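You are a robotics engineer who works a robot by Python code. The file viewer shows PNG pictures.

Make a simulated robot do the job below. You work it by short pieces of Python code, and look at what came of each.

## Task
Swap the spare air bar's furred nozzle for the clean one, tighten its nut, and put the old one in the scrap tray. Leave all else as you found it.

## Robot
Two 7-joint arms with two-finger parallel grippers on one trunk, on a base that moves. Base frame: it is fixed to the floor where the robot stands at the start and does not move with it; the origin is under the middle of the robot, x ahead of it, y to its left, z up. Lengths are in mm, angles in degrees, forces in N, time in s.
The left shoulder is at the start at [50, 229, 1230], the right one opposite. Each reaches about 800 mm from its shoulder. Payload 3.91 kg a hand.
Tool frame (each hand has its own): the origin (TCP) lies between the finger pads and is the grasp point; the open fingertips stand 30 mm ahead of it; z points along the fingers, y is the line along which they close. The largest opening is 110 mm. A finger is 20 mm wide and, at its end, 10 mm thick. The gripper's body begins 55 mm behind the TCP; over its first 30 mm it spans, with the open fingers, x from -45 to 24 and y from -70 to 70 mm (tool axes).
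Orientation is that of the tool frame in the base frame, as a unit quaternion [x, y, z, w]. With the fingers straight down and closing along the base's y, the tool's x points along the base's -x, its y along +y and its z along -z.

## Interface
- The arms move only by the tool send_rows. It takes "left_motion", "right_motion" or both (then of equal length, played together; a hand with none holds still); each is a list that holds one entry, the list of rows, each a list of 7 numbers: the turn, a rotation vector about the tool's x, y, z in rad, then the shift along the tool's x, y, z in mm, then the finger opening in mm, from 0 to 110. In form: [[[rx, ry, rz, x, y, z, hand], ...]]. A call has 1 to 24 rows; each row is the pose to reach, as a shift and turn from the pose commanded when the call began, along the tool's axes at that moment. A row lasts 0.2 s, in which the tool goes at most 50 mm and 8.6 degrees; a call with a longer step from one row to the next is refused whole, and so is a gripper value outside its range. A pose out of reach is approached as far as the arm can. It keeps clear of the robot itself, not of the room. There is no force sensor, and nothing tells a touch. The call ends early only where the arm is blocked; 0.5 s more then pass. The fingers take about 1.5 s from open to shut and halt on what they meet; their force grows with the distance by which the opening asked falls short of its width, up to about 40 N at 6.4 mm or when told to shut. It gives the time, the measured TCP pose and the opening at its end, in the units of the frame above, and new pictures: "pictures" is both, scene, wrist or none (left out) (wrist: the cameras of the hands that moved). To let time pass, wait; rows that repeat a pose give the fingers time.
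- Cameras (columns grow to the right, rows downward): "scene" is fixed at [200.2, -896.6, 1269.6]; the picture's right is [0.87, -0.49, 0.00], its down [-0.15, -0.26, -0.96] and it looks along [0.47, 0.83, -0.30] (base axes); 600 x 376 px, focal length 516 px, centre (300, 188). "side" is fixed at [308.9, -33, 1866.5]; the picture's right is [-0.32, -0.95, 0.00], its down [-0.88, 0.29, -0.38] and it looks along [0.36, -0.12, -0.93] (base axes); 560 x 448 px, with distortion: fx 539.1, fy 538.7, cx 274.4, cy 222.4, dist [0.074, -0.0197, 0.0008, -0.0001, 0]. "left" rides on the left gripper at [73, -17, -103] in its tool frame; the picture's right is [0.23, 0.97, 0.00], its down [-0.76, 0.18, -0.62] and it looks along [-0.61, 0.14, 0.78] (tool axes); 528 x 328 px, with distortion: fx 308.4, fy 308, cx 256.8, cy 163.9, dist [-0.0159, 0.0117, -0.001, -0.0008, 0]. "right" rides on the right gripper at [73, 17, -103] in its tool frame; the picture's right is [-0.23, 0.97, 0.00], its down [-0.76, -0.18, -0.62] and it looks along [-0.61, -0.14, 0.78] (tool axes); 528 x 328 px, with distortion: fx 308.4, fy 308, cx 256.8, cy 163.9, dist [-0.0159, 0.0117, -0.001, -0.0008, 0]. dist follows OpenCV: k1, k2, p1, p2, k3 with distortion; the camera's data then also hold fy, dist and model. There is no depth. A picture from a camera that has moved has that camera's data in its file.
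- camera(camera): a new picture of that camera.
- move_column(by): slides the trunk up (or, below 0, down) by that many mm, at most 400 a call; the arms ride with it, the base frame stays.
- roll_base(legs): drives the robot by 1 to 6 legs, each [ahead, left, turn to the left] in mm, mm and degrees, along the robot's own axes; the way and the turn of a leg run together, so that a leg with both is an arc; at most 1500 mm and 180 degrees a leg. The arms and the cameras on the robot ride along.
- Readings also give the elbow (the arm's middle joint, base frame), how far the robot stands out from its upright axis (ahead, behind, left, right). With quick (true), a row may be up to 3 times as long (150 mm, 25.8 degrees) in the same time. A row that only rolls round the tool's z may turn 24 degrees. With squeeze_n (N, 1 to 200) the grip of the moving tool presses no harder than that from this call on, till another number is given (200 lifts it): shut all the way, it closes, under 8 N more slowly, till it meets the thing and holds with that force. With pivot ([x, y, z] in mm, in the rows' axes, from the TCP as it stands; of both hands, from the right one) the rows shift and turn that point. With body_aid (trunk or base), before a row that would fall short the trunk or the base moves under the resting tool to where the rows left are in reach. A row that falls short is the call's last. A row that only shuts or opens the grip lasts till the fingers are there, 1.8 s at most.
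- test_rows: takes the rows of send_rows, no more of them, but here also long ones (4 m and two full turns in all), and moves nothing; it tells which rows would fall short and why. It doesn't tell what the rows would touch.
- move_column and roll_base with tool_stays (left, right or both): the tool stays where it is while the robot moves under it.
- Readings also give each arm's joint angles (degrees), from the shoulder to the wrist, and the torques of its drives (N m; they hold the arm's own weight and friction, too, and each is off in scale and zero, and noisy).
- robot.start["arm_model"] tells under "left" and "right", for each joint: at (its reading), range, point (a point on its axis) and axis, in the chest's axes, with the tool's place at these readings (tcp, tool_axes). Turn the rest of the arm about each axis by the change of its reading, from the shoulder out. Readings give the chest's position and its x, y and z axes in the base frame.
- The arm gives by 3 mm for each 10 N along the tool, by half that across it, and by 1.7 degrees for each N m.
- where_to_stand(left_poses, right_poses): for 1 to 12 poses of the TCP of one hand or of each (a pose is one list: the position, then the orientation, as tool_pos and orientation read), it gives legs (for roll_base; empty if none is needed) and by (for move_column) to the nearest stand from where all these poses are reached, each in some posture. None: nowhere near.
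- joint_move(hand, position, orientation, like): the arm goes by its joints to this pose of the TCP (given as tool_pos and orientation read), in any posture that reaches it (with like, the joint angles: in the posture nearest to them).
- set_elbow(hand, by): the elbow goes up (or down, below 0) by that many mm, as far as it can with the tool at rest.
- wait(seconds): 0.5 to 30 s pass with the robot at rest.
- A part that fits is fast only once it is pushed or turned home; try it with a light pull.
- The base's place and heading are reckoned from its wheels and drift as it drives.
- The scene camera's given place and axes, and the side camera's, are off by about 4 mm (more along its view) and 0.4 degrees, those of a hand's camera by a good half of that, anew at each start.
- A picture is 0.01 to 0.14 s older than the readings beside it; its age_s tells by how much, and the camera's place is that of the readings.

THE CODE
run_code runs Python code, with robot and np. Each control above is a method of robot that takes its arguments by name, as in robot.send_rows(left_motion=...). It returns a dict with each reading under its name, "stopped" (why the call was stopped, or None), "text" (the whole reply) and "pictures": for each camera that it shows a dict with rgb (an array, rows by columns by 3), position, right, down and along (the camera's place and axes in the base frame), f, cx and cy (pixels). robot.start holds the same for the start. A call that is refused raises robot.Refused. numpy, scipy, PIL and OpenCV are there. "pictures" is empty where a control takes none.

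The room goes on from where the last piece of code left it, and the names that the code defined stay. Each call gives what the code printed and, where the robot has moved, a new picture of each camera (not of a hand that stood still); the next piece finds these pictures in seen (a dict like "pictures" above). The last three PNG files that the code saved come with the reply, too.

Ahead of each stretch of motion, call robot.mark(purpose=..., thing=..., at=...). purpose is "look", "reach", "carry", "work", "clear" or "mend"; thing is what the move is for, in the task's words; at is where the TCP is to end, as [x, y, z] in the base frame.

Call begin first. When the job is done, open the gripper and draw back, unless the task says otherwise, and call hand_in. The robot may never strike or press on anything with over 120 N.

Request:
begin()

```text
The code runs in /workdir/runs/start0.
time: 0.0
left_tool_pos: [408.8, -80.6, 1126.0]
left_orientation: [0.0, 1.0, 0.0, 0.001]
left_opening: 110.0
left_joint angles: [111.3, 0.3, -99.3, 83.6, -67.7, 83.8, -99.7]
left_joint torques: [12.56, 4.08, 5.6, -2.23, -0.09, 0.0, -0.11]
left_elbow: [338.0, 210.7, 1340.1]
right_tool_pos: [300.4, -332.2, 1072.0]
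right_orientation: [0.0, 1.0, 0.0, -0.001]
right_opening: 110.0
right_joint angles: [-19.3, 95.7, 24.6, 134.7, -82.5, 89.9, -133.1]
right_joint torques: [4.78, 8.67, 5.18, -1.45, 0.06, 0.06, 0.0]
right_elbow: [82.2, -538.0, 1262.2]
trunk travel left (down, up): [-450.0, 53.0]
robot x, y, heading: [-0.4, -1.3, 0.2]
stands out: [454.0, 295.0, 295.0, 603.0]
chest position: [-1.0, 0.2, 1230.5]
chest axes: [[1.0, 0.0, 0.0], [0.0, 1.0, 0.0], [0.0, 0.0, 1.0]]
at 0 s; pictures: scene, right, left, side
```

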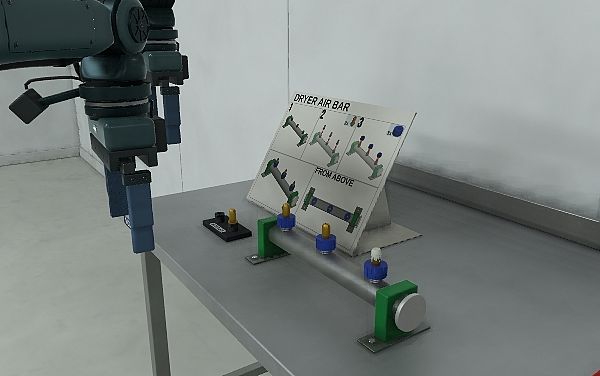

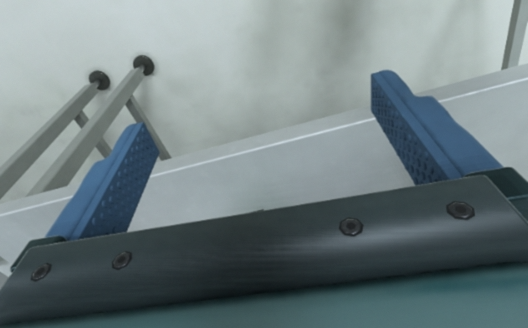

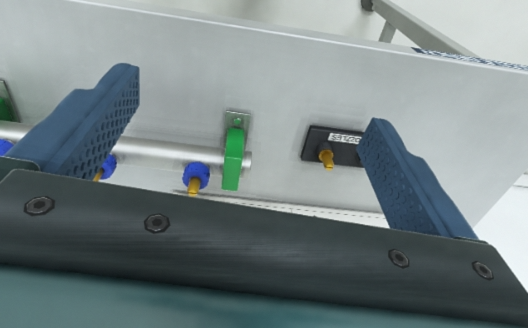

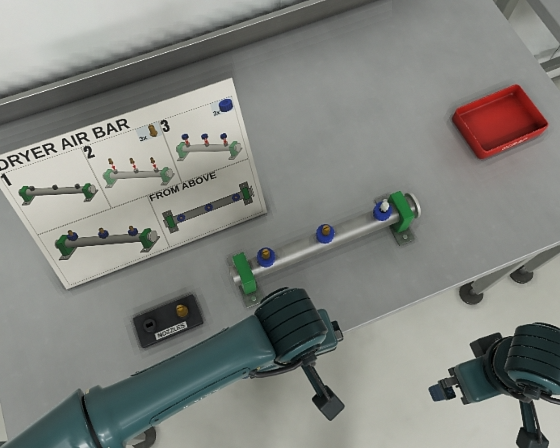

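```python
from PIL import Image
import cv2, json
S=robot.start
print(S.keys())
for k,p in S['pictures'].items():
    print(k,{a:(b if a!='rgb' else b.shape) for a,b in p.items()})
print(S['arm_model'])
def crop(p,box,s,name):
    im=Image.fromarray(p['rgb'] if isinstance(p,dict) else p).crop(box)
    im=im.resize((int(im.width*s),int(im.height*s)),Image.LANCZOS); im.save(name)
crop(S['pictures']['scene'],(190,80,440,360),4,'a.png')
crop(S['pictures']['side'],(0,70,280,300),4,'b.png')
crop(S['pictures']['side'],(120,170,440,360),4,'c.png')
```

```text
dict_keys(['stopped', 'text', 'time', 'left_tool_pos', 'left_orientation', 'left_opening', 'left_joint angles', 'left_joint torques', 'left_elbow', 'right_tool_pos', 'right_orientation', 'right_opening', 'right_joint angles', 'right_joint torques', 'right_elbow', 'trunk travel left (down, up)', 'robot x, y, heading', 'stands out', 'chest position', 'chest axes', 'pictures', 'arm_model'])
scene {'position': array([ 200.2, -896.6, 1269.6]), 'right': array([ 0.8702, -0.4927,  0.    ]), 'down': array([-0.1458, -0.2574, -0.9552]), 'along': array([ 0.4707,  0.8312, -0.2959]), 'f': 516.5, 'cx': 300.0, 'cy': 188.0, 'age_s': 0.083, 'rgb': (376, 600, 3)}
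right {'position': array([ 226.7, -314.7, 1176.5]), 'right': array([ 2.279e-01,  9.737e-01, -3.000e-04]), 'down': array([ 0.7621, -0.1781,  0.6224]), 'along': array([ 0.606 , -0.1421, -0.7827]), 'f': 308.4, 'cx': 256.8, 'cy': 163.9, 'fy': 308.0, 'dist': array([-0.0159,  0.0117, -0.001 , -0.0008,  0.    ]), 'model': 'radial', 'age_s': 0.094, 'rgb': (328, 528, 3)}
left {'position': array([ 334.6,  -97.9, 1229.6]), 'right': array([-0.2297,  0.9733, -0.0016]), 'down': array([0.7612, 0.1807, 0.6228]), 'along': array([ 0.6065,  0.1418, -0.7824]), 'f': 308.4, 'cx': 256.8, 'cy': 163.9, 'fy': 308.0, 'dist': array([-0.0159,  0.0117, -0.001 , -0.0008,  0.    ]), 'model': 'radial', 'age_s': 0.093, 'rgb': (328, 528, 3)}
side {'position': array([ 308.9,  -33. , 1866.5]), 'right': array([-0.3177, -0.9482,  0.    ]), 'down': array([-0.8772,  0.2939, -0.3797]), 'along': array([ 0.36  , -0.1206, -0.9251]), 'f': 539.1, 'cx': 274.4, 'cy': 222.4, 'fy': 538.7, 'dist': array([ 0.074 , -0.0197,  0.0008, -0.0001,  0.    ]), 'model': 'radial', 'age_s': 0.094, 'rgb': (448, 560, 3)}
{'left': {'at': [111.29, 0.34, -99.31, 83.62, -67.69, 83.83, -99.67], 'range': [[-66.0, 170.0], [-23.0, 147.0], [-147.0, 147.0], [2.0, 144.0], [-164.0, 164.0], [-115.0, 115.0], [-172.0, 172.0]], 'point': [[50.0, 164.6, 0.0], [50.0, 229.0, 0.0], [136.6, 229.5, 33.8], [340.1, 211.1, 109.6], [374.6, 119.3, 106.8], [408.7, -80.6, 84.9], [408.7, -80.6, 29.9]], 'axis': [[0.0, -1.0, 0.0], [-0.3632, 0.0, 0.9317], [-0.9317, -0.0058, -0.3632], [0.3575, 0.1618, -0.9198], [-0.1673, 0.98, 0.1074], [0.9857, 0.1683, 0.0], [0.0, 0.0001, 1.0]], 'slides': [False, False, False, False, False, False, False], 'tcp': [408.7, -80.6, -105.1], 'tool_axes': [[-1.0, -0.0003, 0.0], [-0.0003, 1.0, -0.0001], [0.0, -0.0001, -1.0]]}, 'right': {'at': [-19.29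, 95.73, 24.6, 134.72, -82.49, 89.9, -133.1], 'range': [[-66.0, 170.0], [-23.0, 147.0], [-147.0, 147.0], [2.0, 144.0], [-164.0, 164.0], [-115.0, 115.0], [-172.0, 172.0]], 'point': [[50.0, -164.6, 0.0], [50.0, -229.0, 0.0], [53.1, -321.5, 8.8], [80.1, -536.6, 31.0], [160.2, -480.1, 33.5], [299.7, -331.3, 33.1], [299.7, -331.3, -21.9]], 'axis': [[0.0, -1.0, 0.0], [-0.9439, 0.0, 0.3303], [0.033, -0.995, 0.0942], [-0.0942, 0.0907, 0.9914], [0.6838, 0.7297, -0.0018], [-0.7297, 0.6838, -0.0002], [0.0001, -0.0001, -1.0]], 'slides': [False, False, False, False, False, False, False], 'tcp': [299.7, -331.3, -156.9], 'tool_axes': [[-1.0, 0.0007, -0.0001], [0.0007, 1.0, -0.0001], [0.0001, -0.0001, -1.0]]}}
at 0 s; pictures: a.png, b.png, c.png
```

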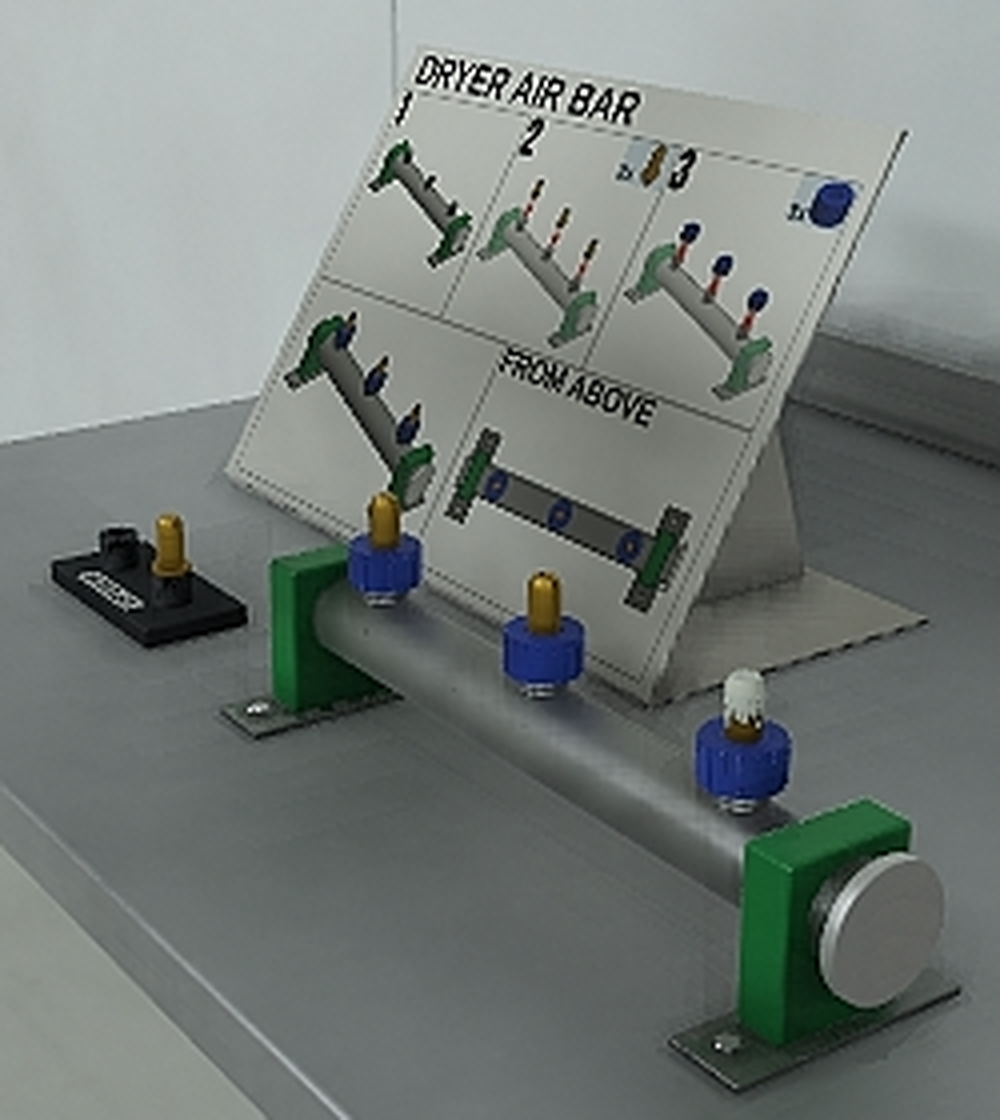

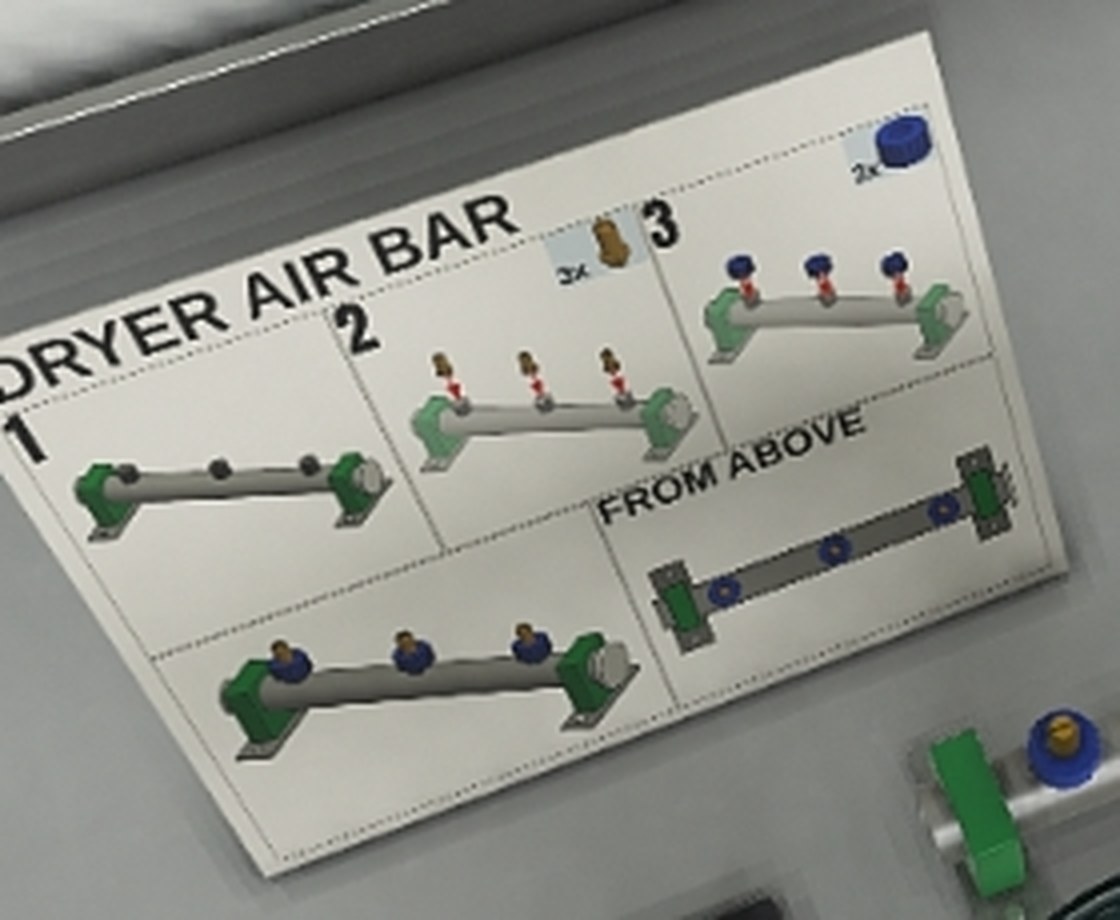

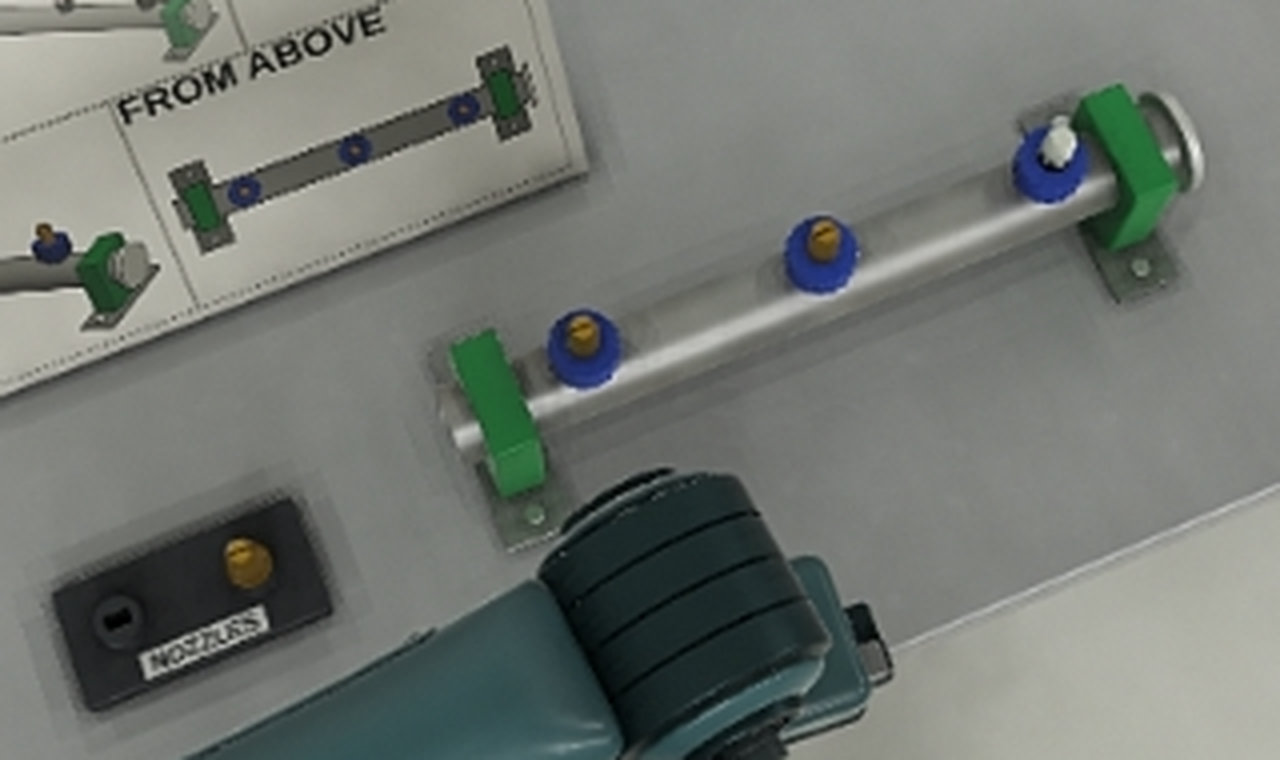

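```python
from scipy.spatial.transform import Rotation as Rot
def K(p): return np.array([[p['f'],0,p['cx']],[0,p.get('fy',p['f']),p['cy']],[0,0,1.]])
def Dd(p): return np.array(p.get('dist',np.zeros(5)),float)
def ray(p,u,v):
    n=cv2.undistortPoints(np.array([[[u,v]]],float),K(p),Dd(p))[0,0]
    d=n[0]*np.array(p['right'])+n[1]*np.array(p['down'])+np.array(p['along'])
    return np.array(p['position'],float),d/np.linalg.norm(d)
def proj(p,X):
    X=np.atleast_2d(np.array(X,float))-p['position']
    c=np.stack([X@p['right'],X@p['down'],X@p['along']],1)
    return cv2.projectPoints(c,np.zeros(3),np.zeros(3),K(p),Dd(p))[0][:,0]
def tri(*obs):
    A=np.zeros((3,3));b=np.zeros(3);rs=[]
    for p,u,v in obs:
        o,d=ray(p,u,v);M=np.eye(3)-np.outer(d,d);A+=M;b+=M@o;rs.append((o,M))
    X=np.linalg.solve(A,b)
    return X.round(1),[round(float(np.linalg.norm(M@(X-o))),1) for o,M in rs]
def atz(p,u,v,z):
    o,d=ray(p,u,v);return (o+d*(z-o[2])/d[2]).round(1)
from PIL import ImageDraw
def zoom(p,box,s,name=None,grid=10,marks=None):
    rgb=p['rgb'] if isinstance(p,dict) else p
    im=Image.fromarray(rgb).crop(box); im=im.resize((int(im.width*s),int(im.height*s)),Image.BICUBIC)
    d=ImageDraw.Draw(im)
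    if grid:
        for u in range((box[0]//grid+1)*grid,box[2],grid):
            x=(u-box[0]+.5)*s; d.line([x,0,x,8],fill=(255,255,0)); d.text((x+2,8),str(u),fill=(255,255,0))
        for v in range((box[1]//grid+1)*grid,box[3],grid):
            y=(v-box[1]+.5)*s; d.line([0,y,8,y],fill=(255,255,0)); d.text((10,y-5),str(v),fill=(255,255,0))
    if marks is not None:
        for u,v in marks:
            x=(u-box[0]+.5)*s;y=(v-box[1]+.5)*s
            d.ellipse([x-1.5,y-1.5,x+1.5,y+1.5],fill=(255,0,0))
    if name: im.save(name)
    return im
def hcat(ims,name):
    W=sum(i.width for i in ims);H=max(i.height for i in ims);o=Image.new('RGB',(W,H));x=0
    for i in ims:o.paste(i,(x,0));x+=i.width
    o.save(name)
P0=S['pictures']
sc,sd,lf=P0['scene'],P0['side'],P0['left']
hcat([zoom(sc,(355,240,400,295),12),zoom(sc,(305,215,345,265),12),zoom(sc,(205,200,255,245),12)],'a.png')
hcat([zoom(sd,(365,188,405,230),12),zoom(sd,(308,215,345,252),12),zoom(sd,(135,290,205,345),10)],'b.png')
hcat([zoom(lf,(295,115,370,180),10),zoom(lf,(170,100,260,205),8)],'c.png')
```

```text
at 0 s; pictures: a.png, b.png, c.png
```

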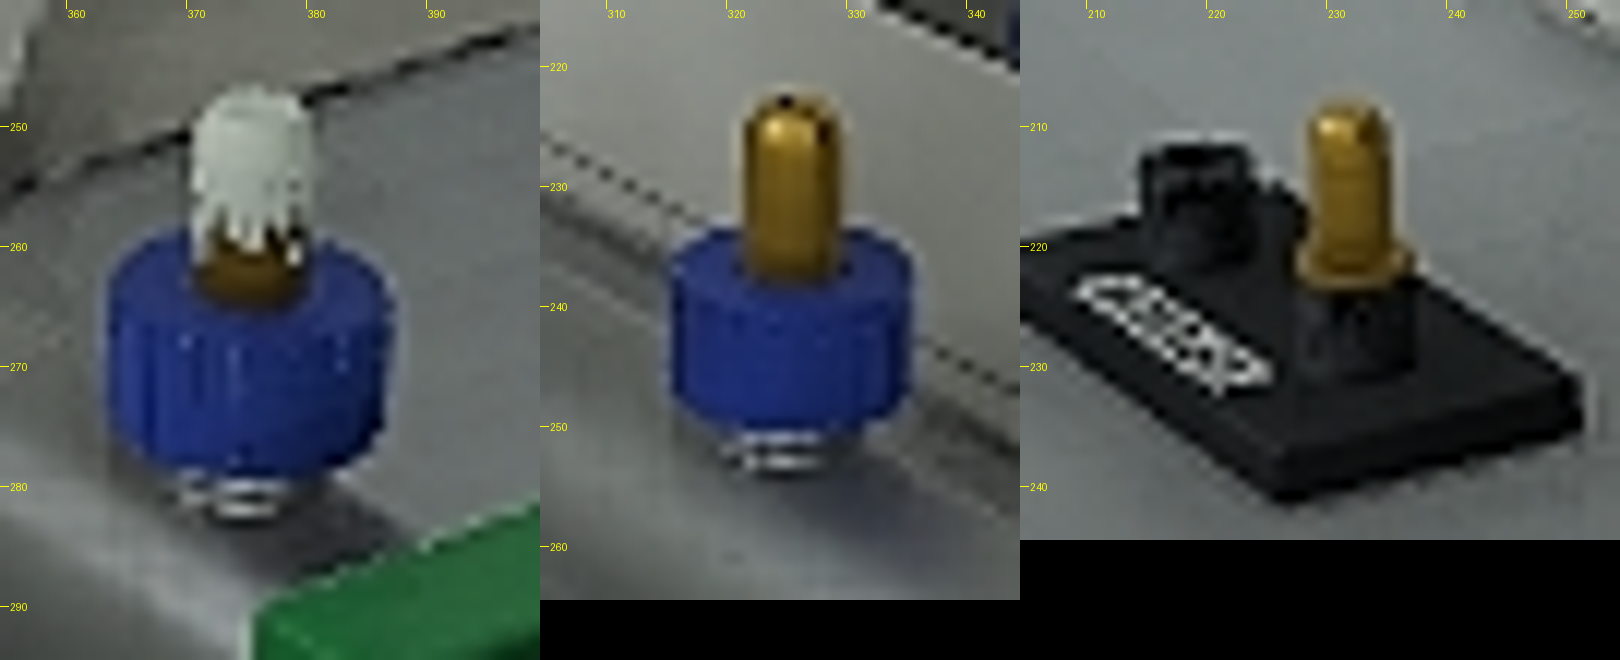

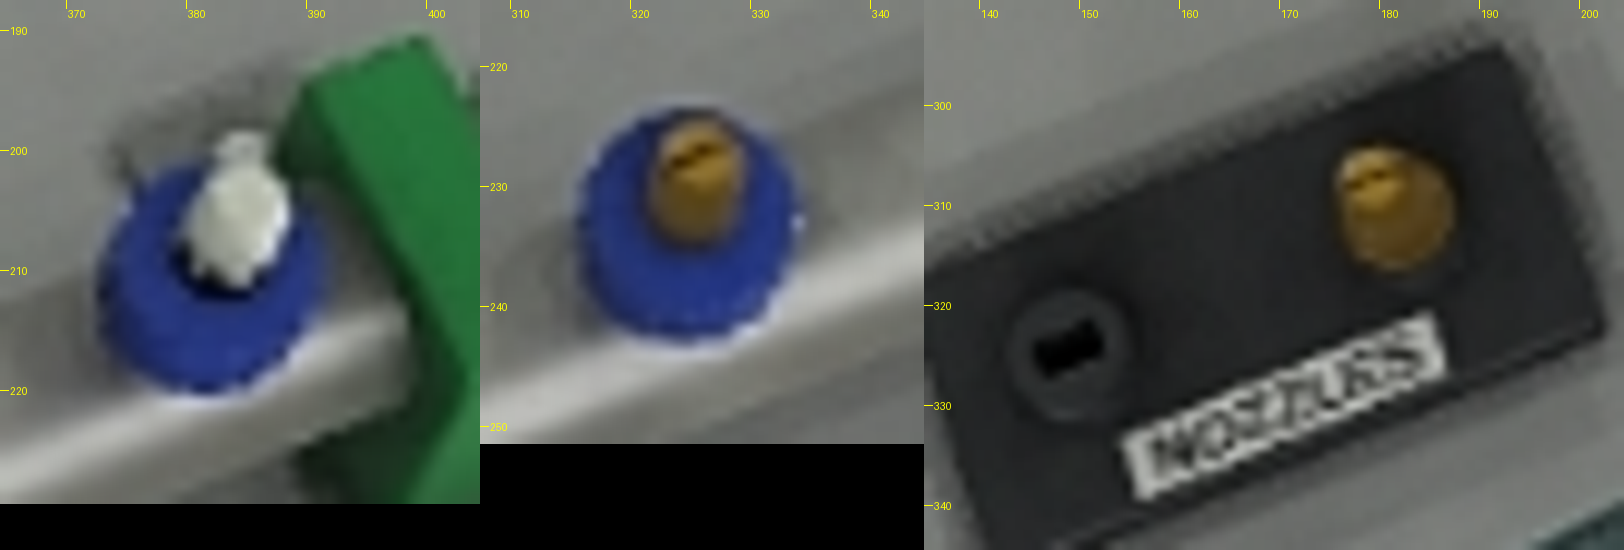

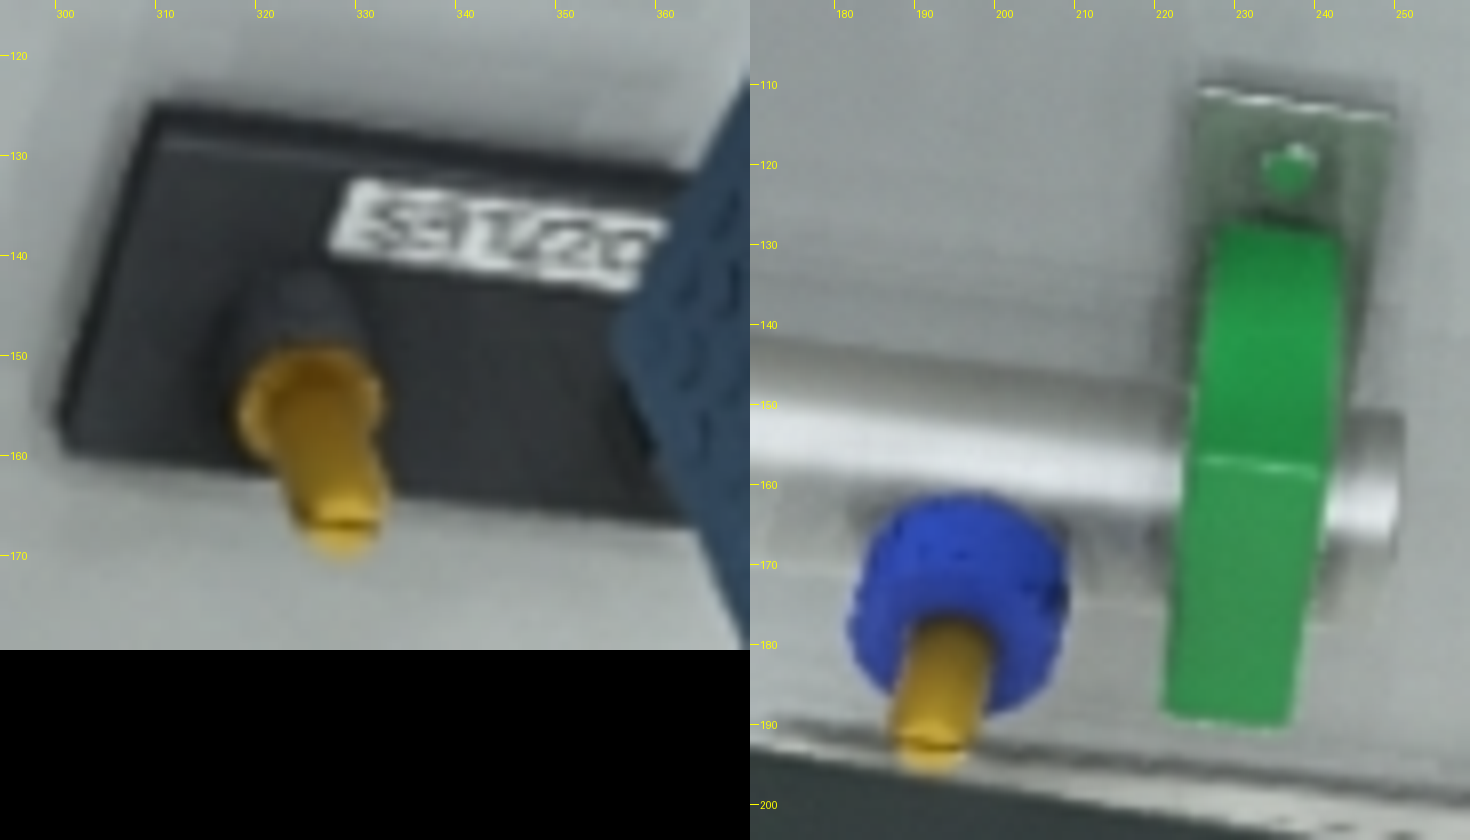

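```python
hcat([zoom(sc,(270,195,305,240),12),zoom(sd,(225,240,285,310),10),zoom(sc,(350,275,435,360),8)],'a.png')
hcat([zoom(sd,(440,75,560,170),8),zoom(sd,(380,180,430,255),10)],'b.png')
print('clean tip',tri((sc,231.8,208.3),(sd,179,307.3),(lf,328.7,167)))
print('clean tip sc sd',tri((sc,231.8,208.3),(sd,179,307.3)))
print('clean flange top',tri((sc,232.3,220.8),(sd,181.7,310.5),(lf,325.5,155.5)))
print('mid tip',tri((sc,325.5,222.8),(sd,325,227.3)))
print('mid nut top',tri((sc,325.5,237),(sd,325,231.5)))
print('old nut top',tri((sc,375.4,263.3),(sd,382.6,209.3)))
print('old tip',tri((sc,375.7,247.3),(sd,384.6,204.5)))
print('empty holder top',tri((sc,219.3,213),(sd,149,324.2)))
print('plate corner',tri((sc,226.5,237.5),(sd,202.3,322),(lf,310.5,129)))
print('bolt left',tri((sc,254.3,257),(sd,253.5,298.5),(lf,236.8,121)))
print('bolt right',tri((sc,371.5,340.5),(sd,404.8,236.5)))
print('noz1 tip',tri((sc,285.7,203.3),(sd,265.3,252),(lf,191.7,193)))
```

```text
clean tip (array([575.7,  57.7, 907.4]), [3.4, 4.2, 6.9])
clean tip sc sd (array([578. ,  57.1, 910.9]), [1.0, 1.0])
clean flange top (array([575.9,  57.5, 880.3]), [2.7, 4.4, 6.5])
mid tip (array([ 622. , -233.9,  967. ]), [1.0, 1.0])
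mid nut top (array([ 621.9, -235.9,  943.2]), [0.3, 0.3])
old nut top (array([ 631.2, -354.4,  942.3]), [1.8, 1.8])
old tip (array([ 630.8, -353.2,  967. ]), [2.3, 2.3])
empty holder top (array([573.2, 119.1, 881.8]), [1.4, 1.4])
plate corner (array([549.6,  28.5, 858.9]), [2.7, 3.3, 5.6])
bolt left (array([563.6, -75.7, 853.9]), [3.0, 2.8, 5.4])
bolt right (array([ 592.3, -403.2,  854.4]), [1.3, 1.3])
noz1 tip (array([ 609.9, -116.3,  963.9]), [4.4, 1.9, 5.8])
at 0 s; pictures: a.png, b.png
```

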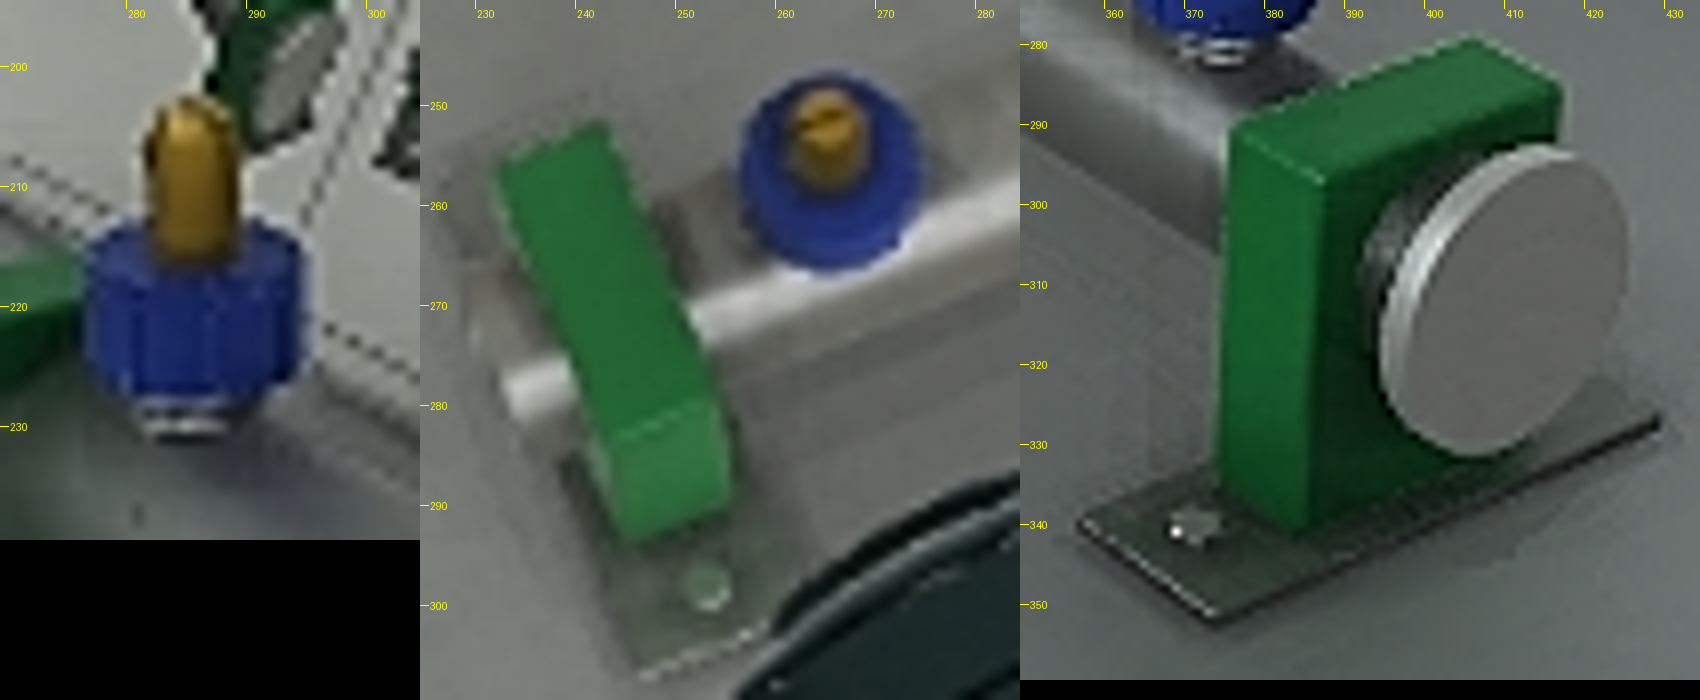

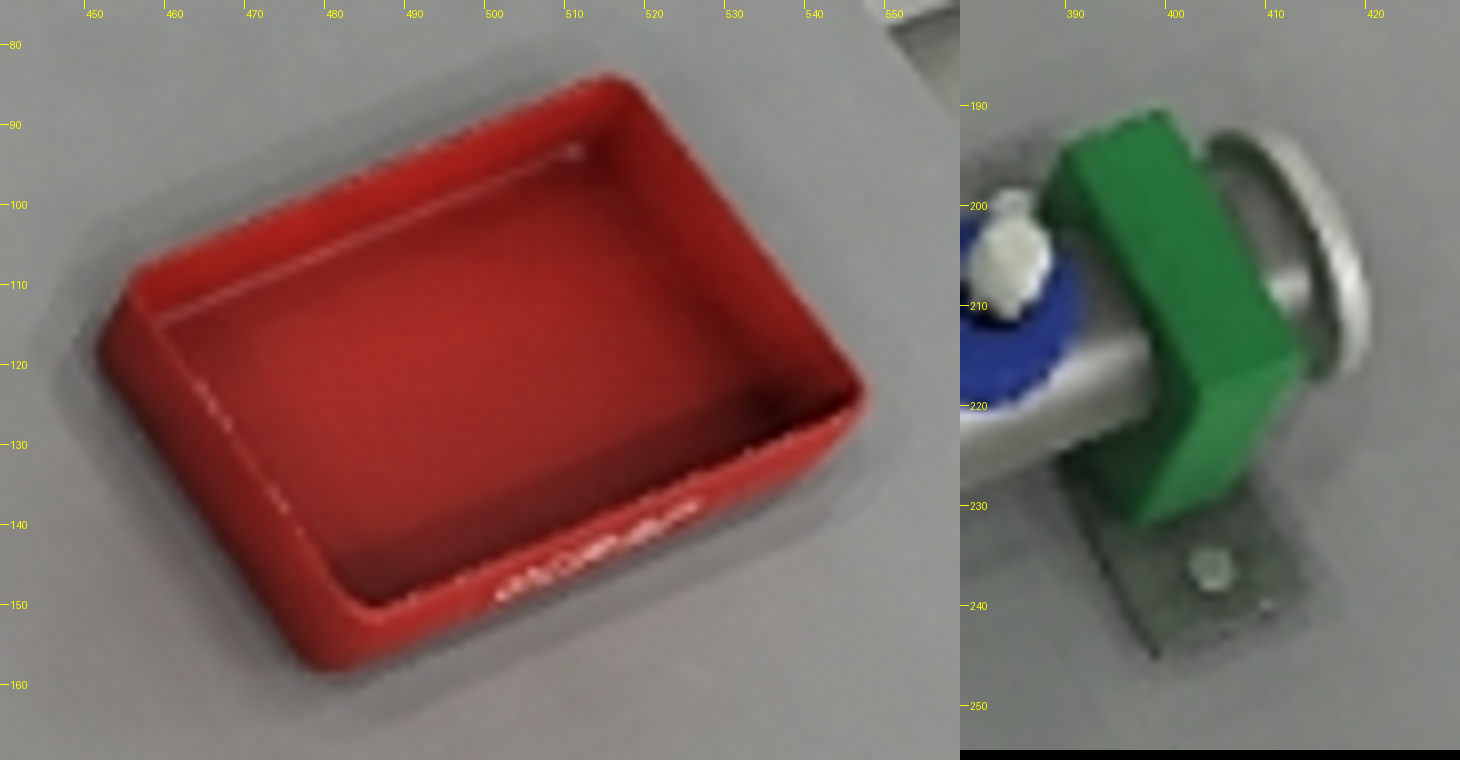

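```python
zt=850
print('edge',atz(sd,345,331,zt),atz(sd,440,292,zt),atz(sd,555,244,zt), atz(sc,190,280,zt),atz(sc,277,358,zt))
print('tray bottom near-left',atz(sd,479,159,zt),atz(sd,451.5,118,zt),atz(sd,539,134,zt),atz(sd,511,93,zt+2))
for z in (880,890,900):
    print('rim',z,atz(sd,484,152.5,z),atz(sd,455,109.5,z),atz(sd,549,124,z),atz(sd,517,82,z))
print('board',tri((sc,416.5,112.5),(sd,233,78)),tri((sc,352,256),(sd,267,213)),tri((sc,246,198),(sd,67,289)))
print('green R top',tri((sc,375.5,290.5),(sd,403.5,218.3)),tri((sc,387.3,297.3),(sd,413.5,214.5)),tri((sc,405.8,279),(sd,389.5,194.3)),tri((sc,417.3,285.3),(sd,399.7,190.3)))
print('feet',atz(sd,471,293,0),atz(sd,521,275,0),atz(sd,143,437,0))
rt=P0['right']
print('feet r',atz(rt,143,64,0),atz(rt,98,79,0))
Image.fromarray(rt['rgb']).resize((1056,656),Image.BICUBIC).save('a.png')
Image.fromarray(lf['rgb']).resize((1056,656),Image.BICUBIC).save('b.png')
Image.fromarray(sc['rgb']).resize((1500,940),Image.BICUBIC).save('c.png')
dn=[0,1,0,0]
print(robot.where_to_stand(left_poses=[[631,-354,954]+dn,[631,-354,1020]+dn],right_poses=[[631,-354,980]+dn,[577,57,925]+dn,[700,-650,910]+dn])['text'])
print(robot.where_to_stand(right_poses=[[631,-354,954]+dn,[631,-354,1020]+dn,[700,-650,910]+dn],left_poses=[[631,-354,980]+dn,[577,57,925]+dn])['text'])
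```

```text
edge [ 453.6 -221.1  850. ] [ 466.3 -421.3  850. ] [ 485.4 -675.2  850. ] [433.8 -95.  850. ] [ 464.2 -368.3  850. ]
tray bottom near-left [ 704.7 -622.6  850. ] [ 816.  -612.1  850. ] [ 718.9 -769.1  850. ] [ 831.5 -761.3  852. ]
rim 880 [ 703.5 -621.6  880. ] [ 818.  -611.1  880. ] [ 721.7 -778.3  880. ] [ 838.5 -766.3  880. ]
rim 890 [ 699.5 -615.6  890. ] [ 812.8 -605.3  890. ] [ 717.6 -770.7  890. ] [ 833.1 -758.9  890. ]
rim 900 [ 695.5 -609.7  900. ] [ 807.6 -599.4  900. ] [ 713.4 -763.2  900. ] [ 827.7 -751.5  900. ]
board (array([ 875.9, -149.9, 1114.5]), [2.4, 2.4]) (array([ 730.1, -158.3,  852.9]), [2.2, 2.2]) (array([695.6, 253.8, 857.8]), [1.4, 1.4])
green R top (array([ 606.8, -390.3,  922.5]), [0.1, 0.1]) (array([ 609.1, -412.1,  921.5]), [1.0, 1.0]) (array([ 662.8, -385.9,  923.2]), [1.8, 1.8]) (array([ 664.7, -408. ,  922.7]), [1.9, 1.9])
feet [ 561.2 -846.6    0. ] [  566.2 -1041.9     0. ] [469.2 353.2   0. ]
feet r [ 554.4 -845.3    0. ] [  569.4 -1048.7     0. ]
legs: [[300.0, -150.0, 0.0]]
by: -100.0
legs: [[300.0, -225.0, 0.0]]
by: -200.0
at 0 s; pictures: scene, side, a.png, b.png, c.png
```

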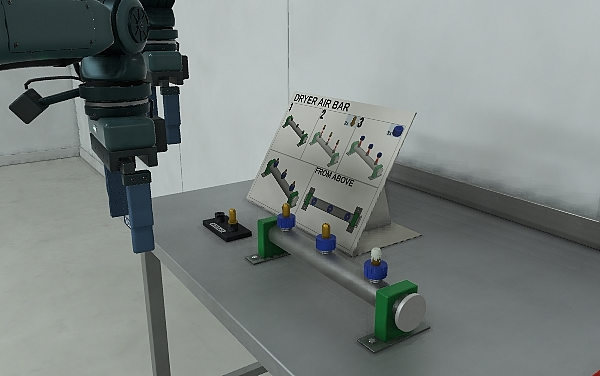

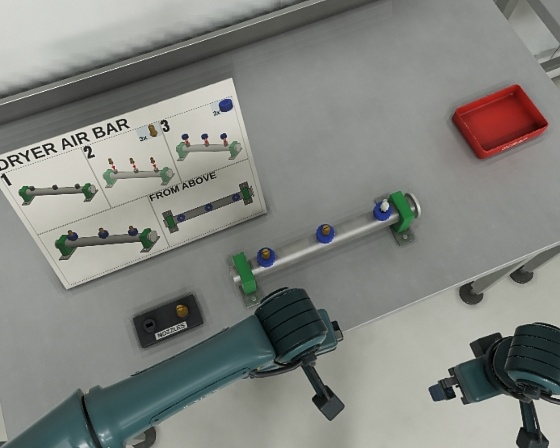

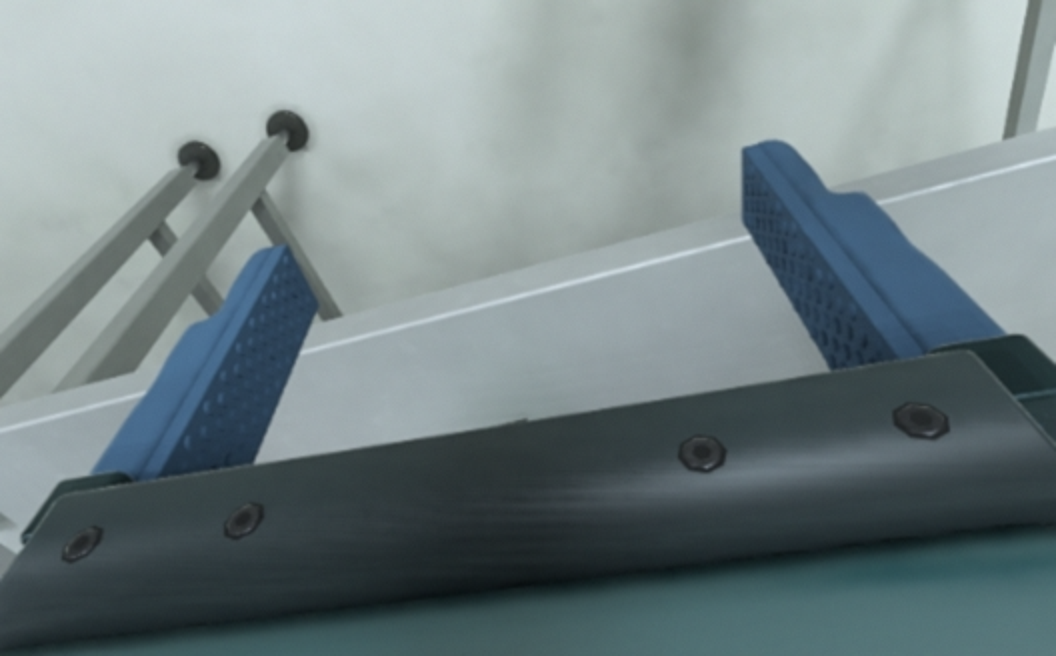

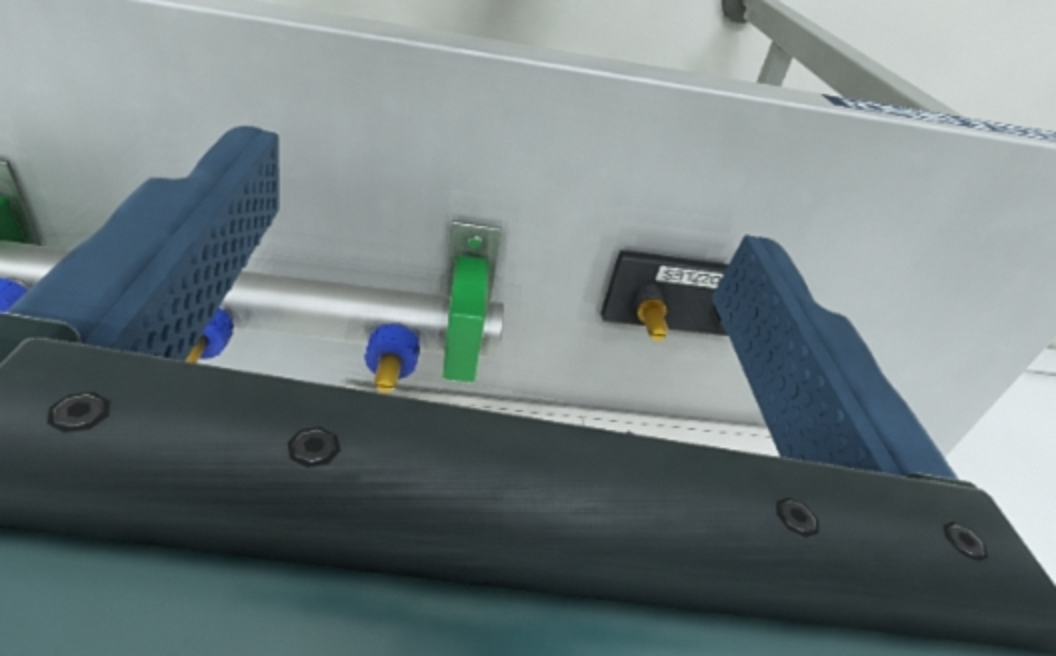

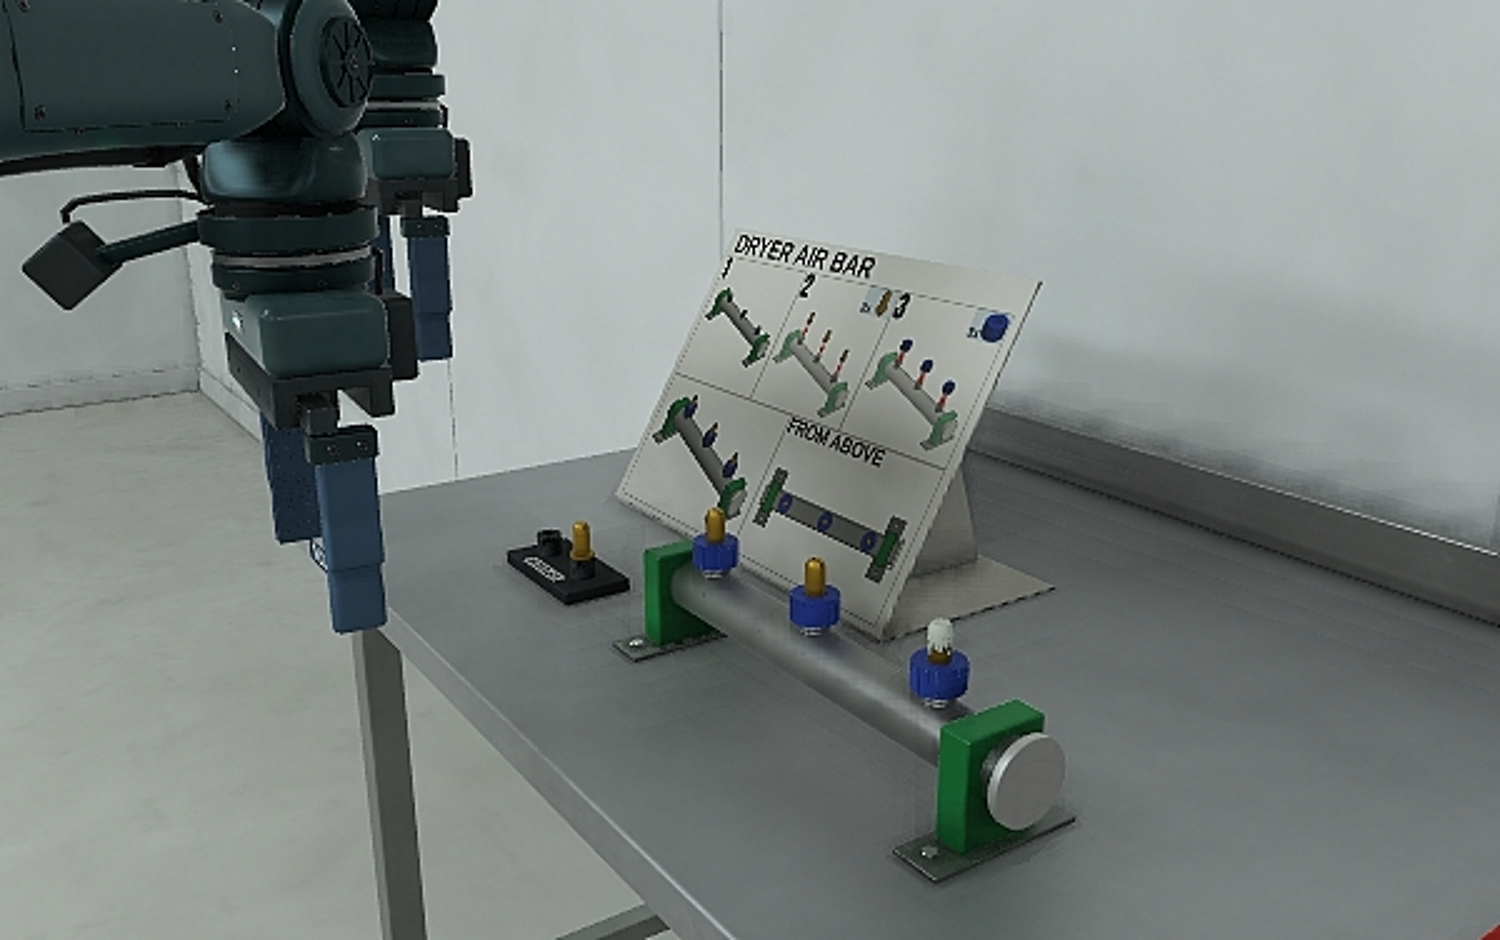

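```python
from scipy.optimize import least_squares
AM=S['arm_model']
def fk(h,q):
    m=AM[h];R=np.eye(3);t=np.zeros(3);pts=[]
    for i in range(7):
        a=np.array(m['axis'][i]);a=a/np.linalg.norm(a);p=np.array(m['point'][i])
        pts.append(R@p+t)
        Ri=Rot.from_rotvec(a*np.radians(q[i]-m['at'][i])).as_matrix()
        t=R@(p-Ri@p)+t;R=R@Ri
    return R@np.array(m['tcp'])+t,R@np.array(m['tool_axes']).T,pts
RD=Rot.from_quat([0,1,0,0])
def ori(yaw,lean=0,ldir=0):
    # lean: fingers point toward horizontal direction ldir
    ax=np.array([np.sin(np.radians(ldir)),-np.cos(np.radians(ldir)),0])
    return Rot.from_rotvec(ax*np.radians(lean))*Rot.from_euler('z',yaw,degrees=True)*RD
def ik(h,P,R,chest,q0=None):
    rg=np.array(AM[h]['range']);q0=np.array(AM[h]['at'] if q0 is None else q0,float)
    def f(q):
        p,Rm,_=fk(h,q)
        return np.r_[p+chest-P,200*(Rot.from_matrix(Rm)*R.inv()).as_rotvec(),0.01*(q-q0)[:6],0.05*np.maximum(0,20-(q-rg[:,0]))[:6],0.05*np.maximum(0,20-(rg[:,1]-q))[:6]]
    r=least_squares(f,np.clip(q0,rg[:,0]+1,rg[:,1]-1),bounds=(rg[:,0],rg[:,1]))
    return r.x.round(0),round(float(np.linalg.norm(r.fun[:6])),1),(fk(h,r.x)[2][3]+chest).round(0)
np.set_printoptions(suppress=True,linewidth=160,precision=2)
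for ch in ([240,-440,1230],[250,-420,1230],[250,-450,1180]):
    ch=np.array(ch,float);print(ch)
    print(' R nut',ik('right',[631,-354,956],ori(0),ch))
    print(' R nut up',ik('right',[631,-354,1030],ori(0),ch))
    for y in (5,-85,95):
        print(' L noz',y,ik('left',[631,-354,975],ori(y),ch))
    print(' L clean',ik('left',[577,57,918],ori(5),ch))
    for l in (0,15,25,35):
        print(' L tray',l,ik('left',[745,-660,895],ori(-45,l,-45),ch))
zoom(lf,(400,35,528,85),10,'a.png',grid=0)
zoom(sd,(470,0,560,130),7,'b.png',grid=0)
```

```text
[ 240. -440. 1230.]
 R nut (array([-66., 147.,  56., 124., -86.,  38., -95.]), 169.7, array([ 540., -824., 1329.]))
 R nut up (array([-66., 147.,  66., 122., -80.,  47., -96.]), 146.0, array([ 540., -823., 1332.]))
 L noz 5 (array([ 101.,   28., -115.,  112.,  -88.,   68.,  -94.]), 0.0, array([ 569.,  -82., 1277.]))
 L noz -85 (array([ 110.,   23., -125.,  116.,  -90.,   59., -172.]), 24.0, array([ 569., -106., 1318.]))
 L noz 95 (array([ 101.,   28., -115.,  112.,  -88.,   68.,   -4.]), 0.0, array([ 569.,  -82., 1277.]))
 L clean (array([  94.,   91., -116.,  103.,  -95.,   68., -162.]), 0.0, array([ 302.,   99., 1222.]))
 L tray 0 (array([  71.,  -23.,  -90.,   38., -107.,   71., -163.]), 49.9, array([ 553., -351., 1141.]))
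 L tray 15 (array([  70.,  -23.,  -90.,   39., -113.,   63., -160.]), 16.7, array([ 550., -351., 1133.]))
 L tray 25 (array([  73.,  -22., -102.,   43., -109.,   52., -153.]), 0.0, array([ 558., -344., 1146.]))
 L tray 35 (array([  73.,  -16., -103.,   55., -123.,   45., -139.]), 0.0, array([ 569., -313., 1138.]))
[ 250. -420. 1230.]
 R nut (array([-66., 147.,  56., 125., -87.,  39., -94.]), 153.3, array([ 550., -804., 1329.]))
 R nut up (array([-66., 147.,  66., 123., -80.,  49., -95.]), 129.4, array([ 550., -803., 1332.]))
 L noz 5 (array([ 101.,   24., -115.,  112.,  -88.,   68.,  -90.]), 0.0, array([ 586.,  -79., 1278.]))
 L noz -85 (array([ 105.,   22., -119.,  115.,  -90.,   63., -172.]), 17.1, array([ 586.,  -91., 1298.]))
 L noz 95 (array([ 101.,   24., -115.,  112.,  -88.,   68.,   -0.]), 0.0, array([ 586.,  -79., 1278.]))
 L clean (array([  93.,   92., -116.,  108.,  -98.,   68., -158.]), 0.0, array([ 306.,  119., 1222.]))
 L tray 0 (array([  71.,  -23.,  -90.,   40., -108.,   70., -160.]), 58.9, array([ 562., -331., 1139.]))
 L tray 15 (array([  69.,  -23.,  -90.,   42., -116.,   63., -157.]), 26.3, array([ 559., -331., 1130.]))
 L tray 25 (array([  67.,  -23.,  -90.,   43., -122.,   57., -153.]), 5.9, array([ 556., -331., 1122.]))
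 L tray 35 (array([  71.,  -19., -102.,   52., -124.,   46., -139.]), 0.0, array([ 570., -311., 1134.]))
[ 250. -450. 1180.]
 R nut (array([-66., 147.,  63., 124., -82.,  44., -94.]), 158.9, array([ 550., -833., 1281.]))
 R nut up (array([-66., 147.,  74., 122., -76.,  53., -95.]), 142.1, array([ 549., -832., 1285.]))
 L noz 5 (array([ 107.,   32., -111.,  116.,  -82.,   73.,  -94.]), 0.0, array([ 564.,  -74., 1251.]))
 L noz -85 (array([ 103.,   31., -108.,  120.,  -90.,   76., -172.]), 27.4, array([ 569.,  -76., 1238.]))
 L noz 95 (array([ 107.,   32., -111.,  116.,  -82.,   73.,   -4.]), 0.0, array([ 564.,  -74., 1251.]))
 L clean (array([  97.,   96., -109.,  106.,  -94.,   78., -165.]), 0.0, array([ 285.,   89., 1171.]))
 L tray 0 (array([  77.,  -23.,  -90.,   40., -102.,   78., -161.]), 34.6, array([ 571., -361., 1120.]))
 L tray 15 (array([  76.,  -23.,  -90.,   42., -108.,   70., -158.]), 0.9, array([ 570., -361., 1114.]))
 L tray 25 (array([  81.,  -16., -101.,   56., -107.,   57., -146.]), 0.0, array([ 588., -327., 1130.]))
 L tray 35 (array([  80.,  -11., -103.,   67., -120.,   49., -133.]), 0.0, array([ 595., -301., 1125.]))
at 0 s; pictures: a.png, b.png
```

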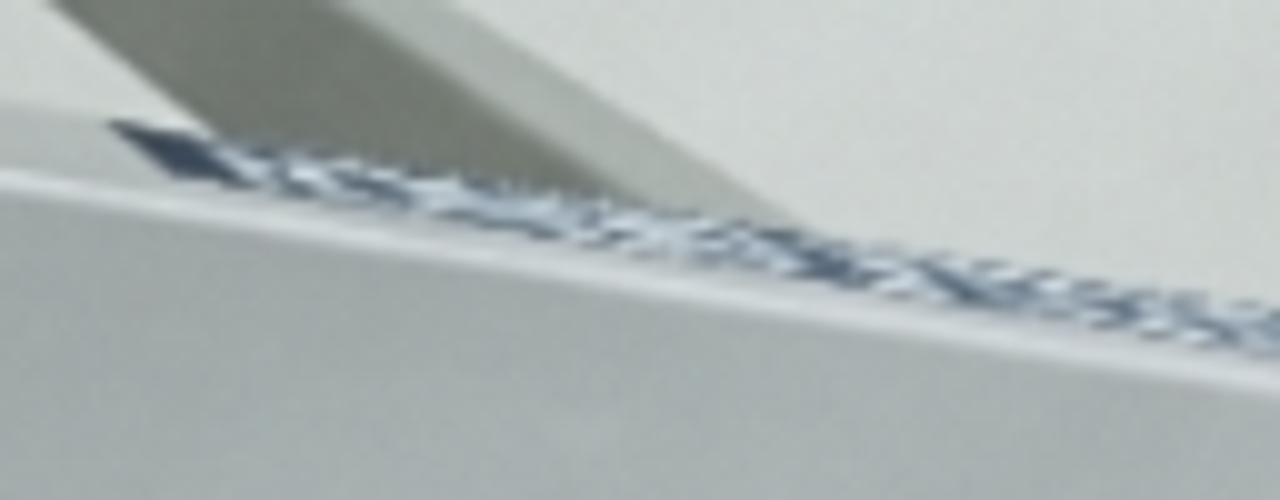

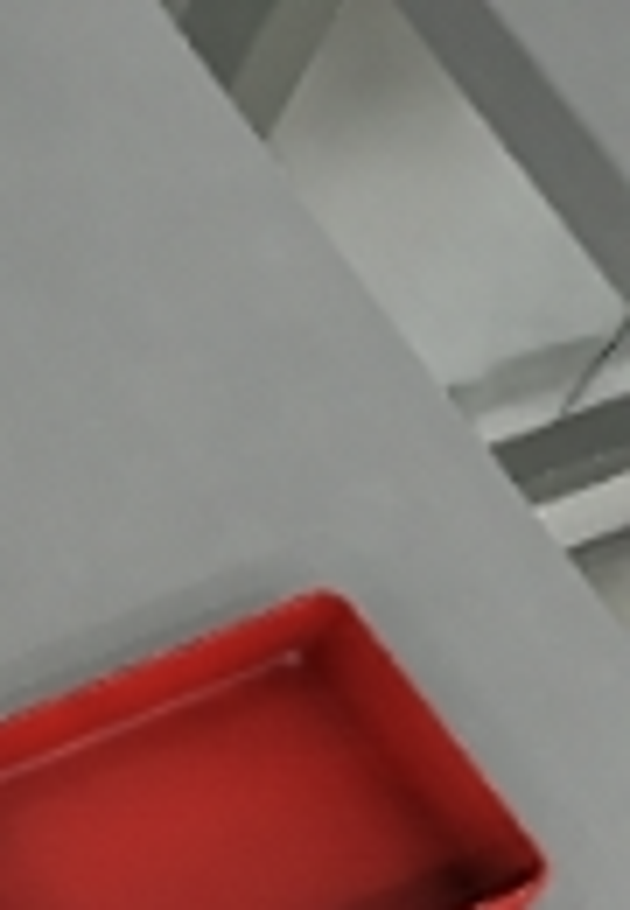

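```python
robot.mark(purpose="reach",thing="nut of the furred nozzle",at=[631,-354,1040])
r=robot.roll_base(legs=[[245,-450,0]])
print(r['text'])
```

```text
time: 4.6
left_tool_pos: [642.2, -533.2, 1125.2]
left_orientation: [0.001, 1.0, 0.0, 0.0]
left_opening: 110.0
left_joint angles: [111.3, 0.3, -99.3, 83.6, -67.7, 83.8, -99.7]
left_joint torques: [12.94, 4.34, 5.58, -2.16, -0.15, -0.05, -0.08]
left_elbow: [572.8, -239.3, 1341.5]
right_tool_pos: [531.5, -784.2, 1072.6]
right_orientation: [0.002, 1.0, 0.0, 0.0]
right_opening: 110.0
right_joint angles: [-19.3, 95.7, 24.6, 134.7, -82.5, 89.9, -133.1]
right_joint torques: [4.61, 9.13, 5.06, -0.98, 0.07, 0.08, 0.06]
right_elbow: [312.9, -985.4, 1261.6]
trunk travel left (down, up): [-450.0, 53.0]
robot x, y, heading: [232.5, -451.9, -0.2]
stands out: [453.0, 295.0, 295.0, 602.0]
chest position: [234.3, -453.1, 1229.2]
chest axes: [[1.0, -0.0036, 0.0003], [0.0036, 1.0, -0.0003], [-0.0003, 0.0003, 1.0]]
at 5 s; pictures: scene, right, left, side
```

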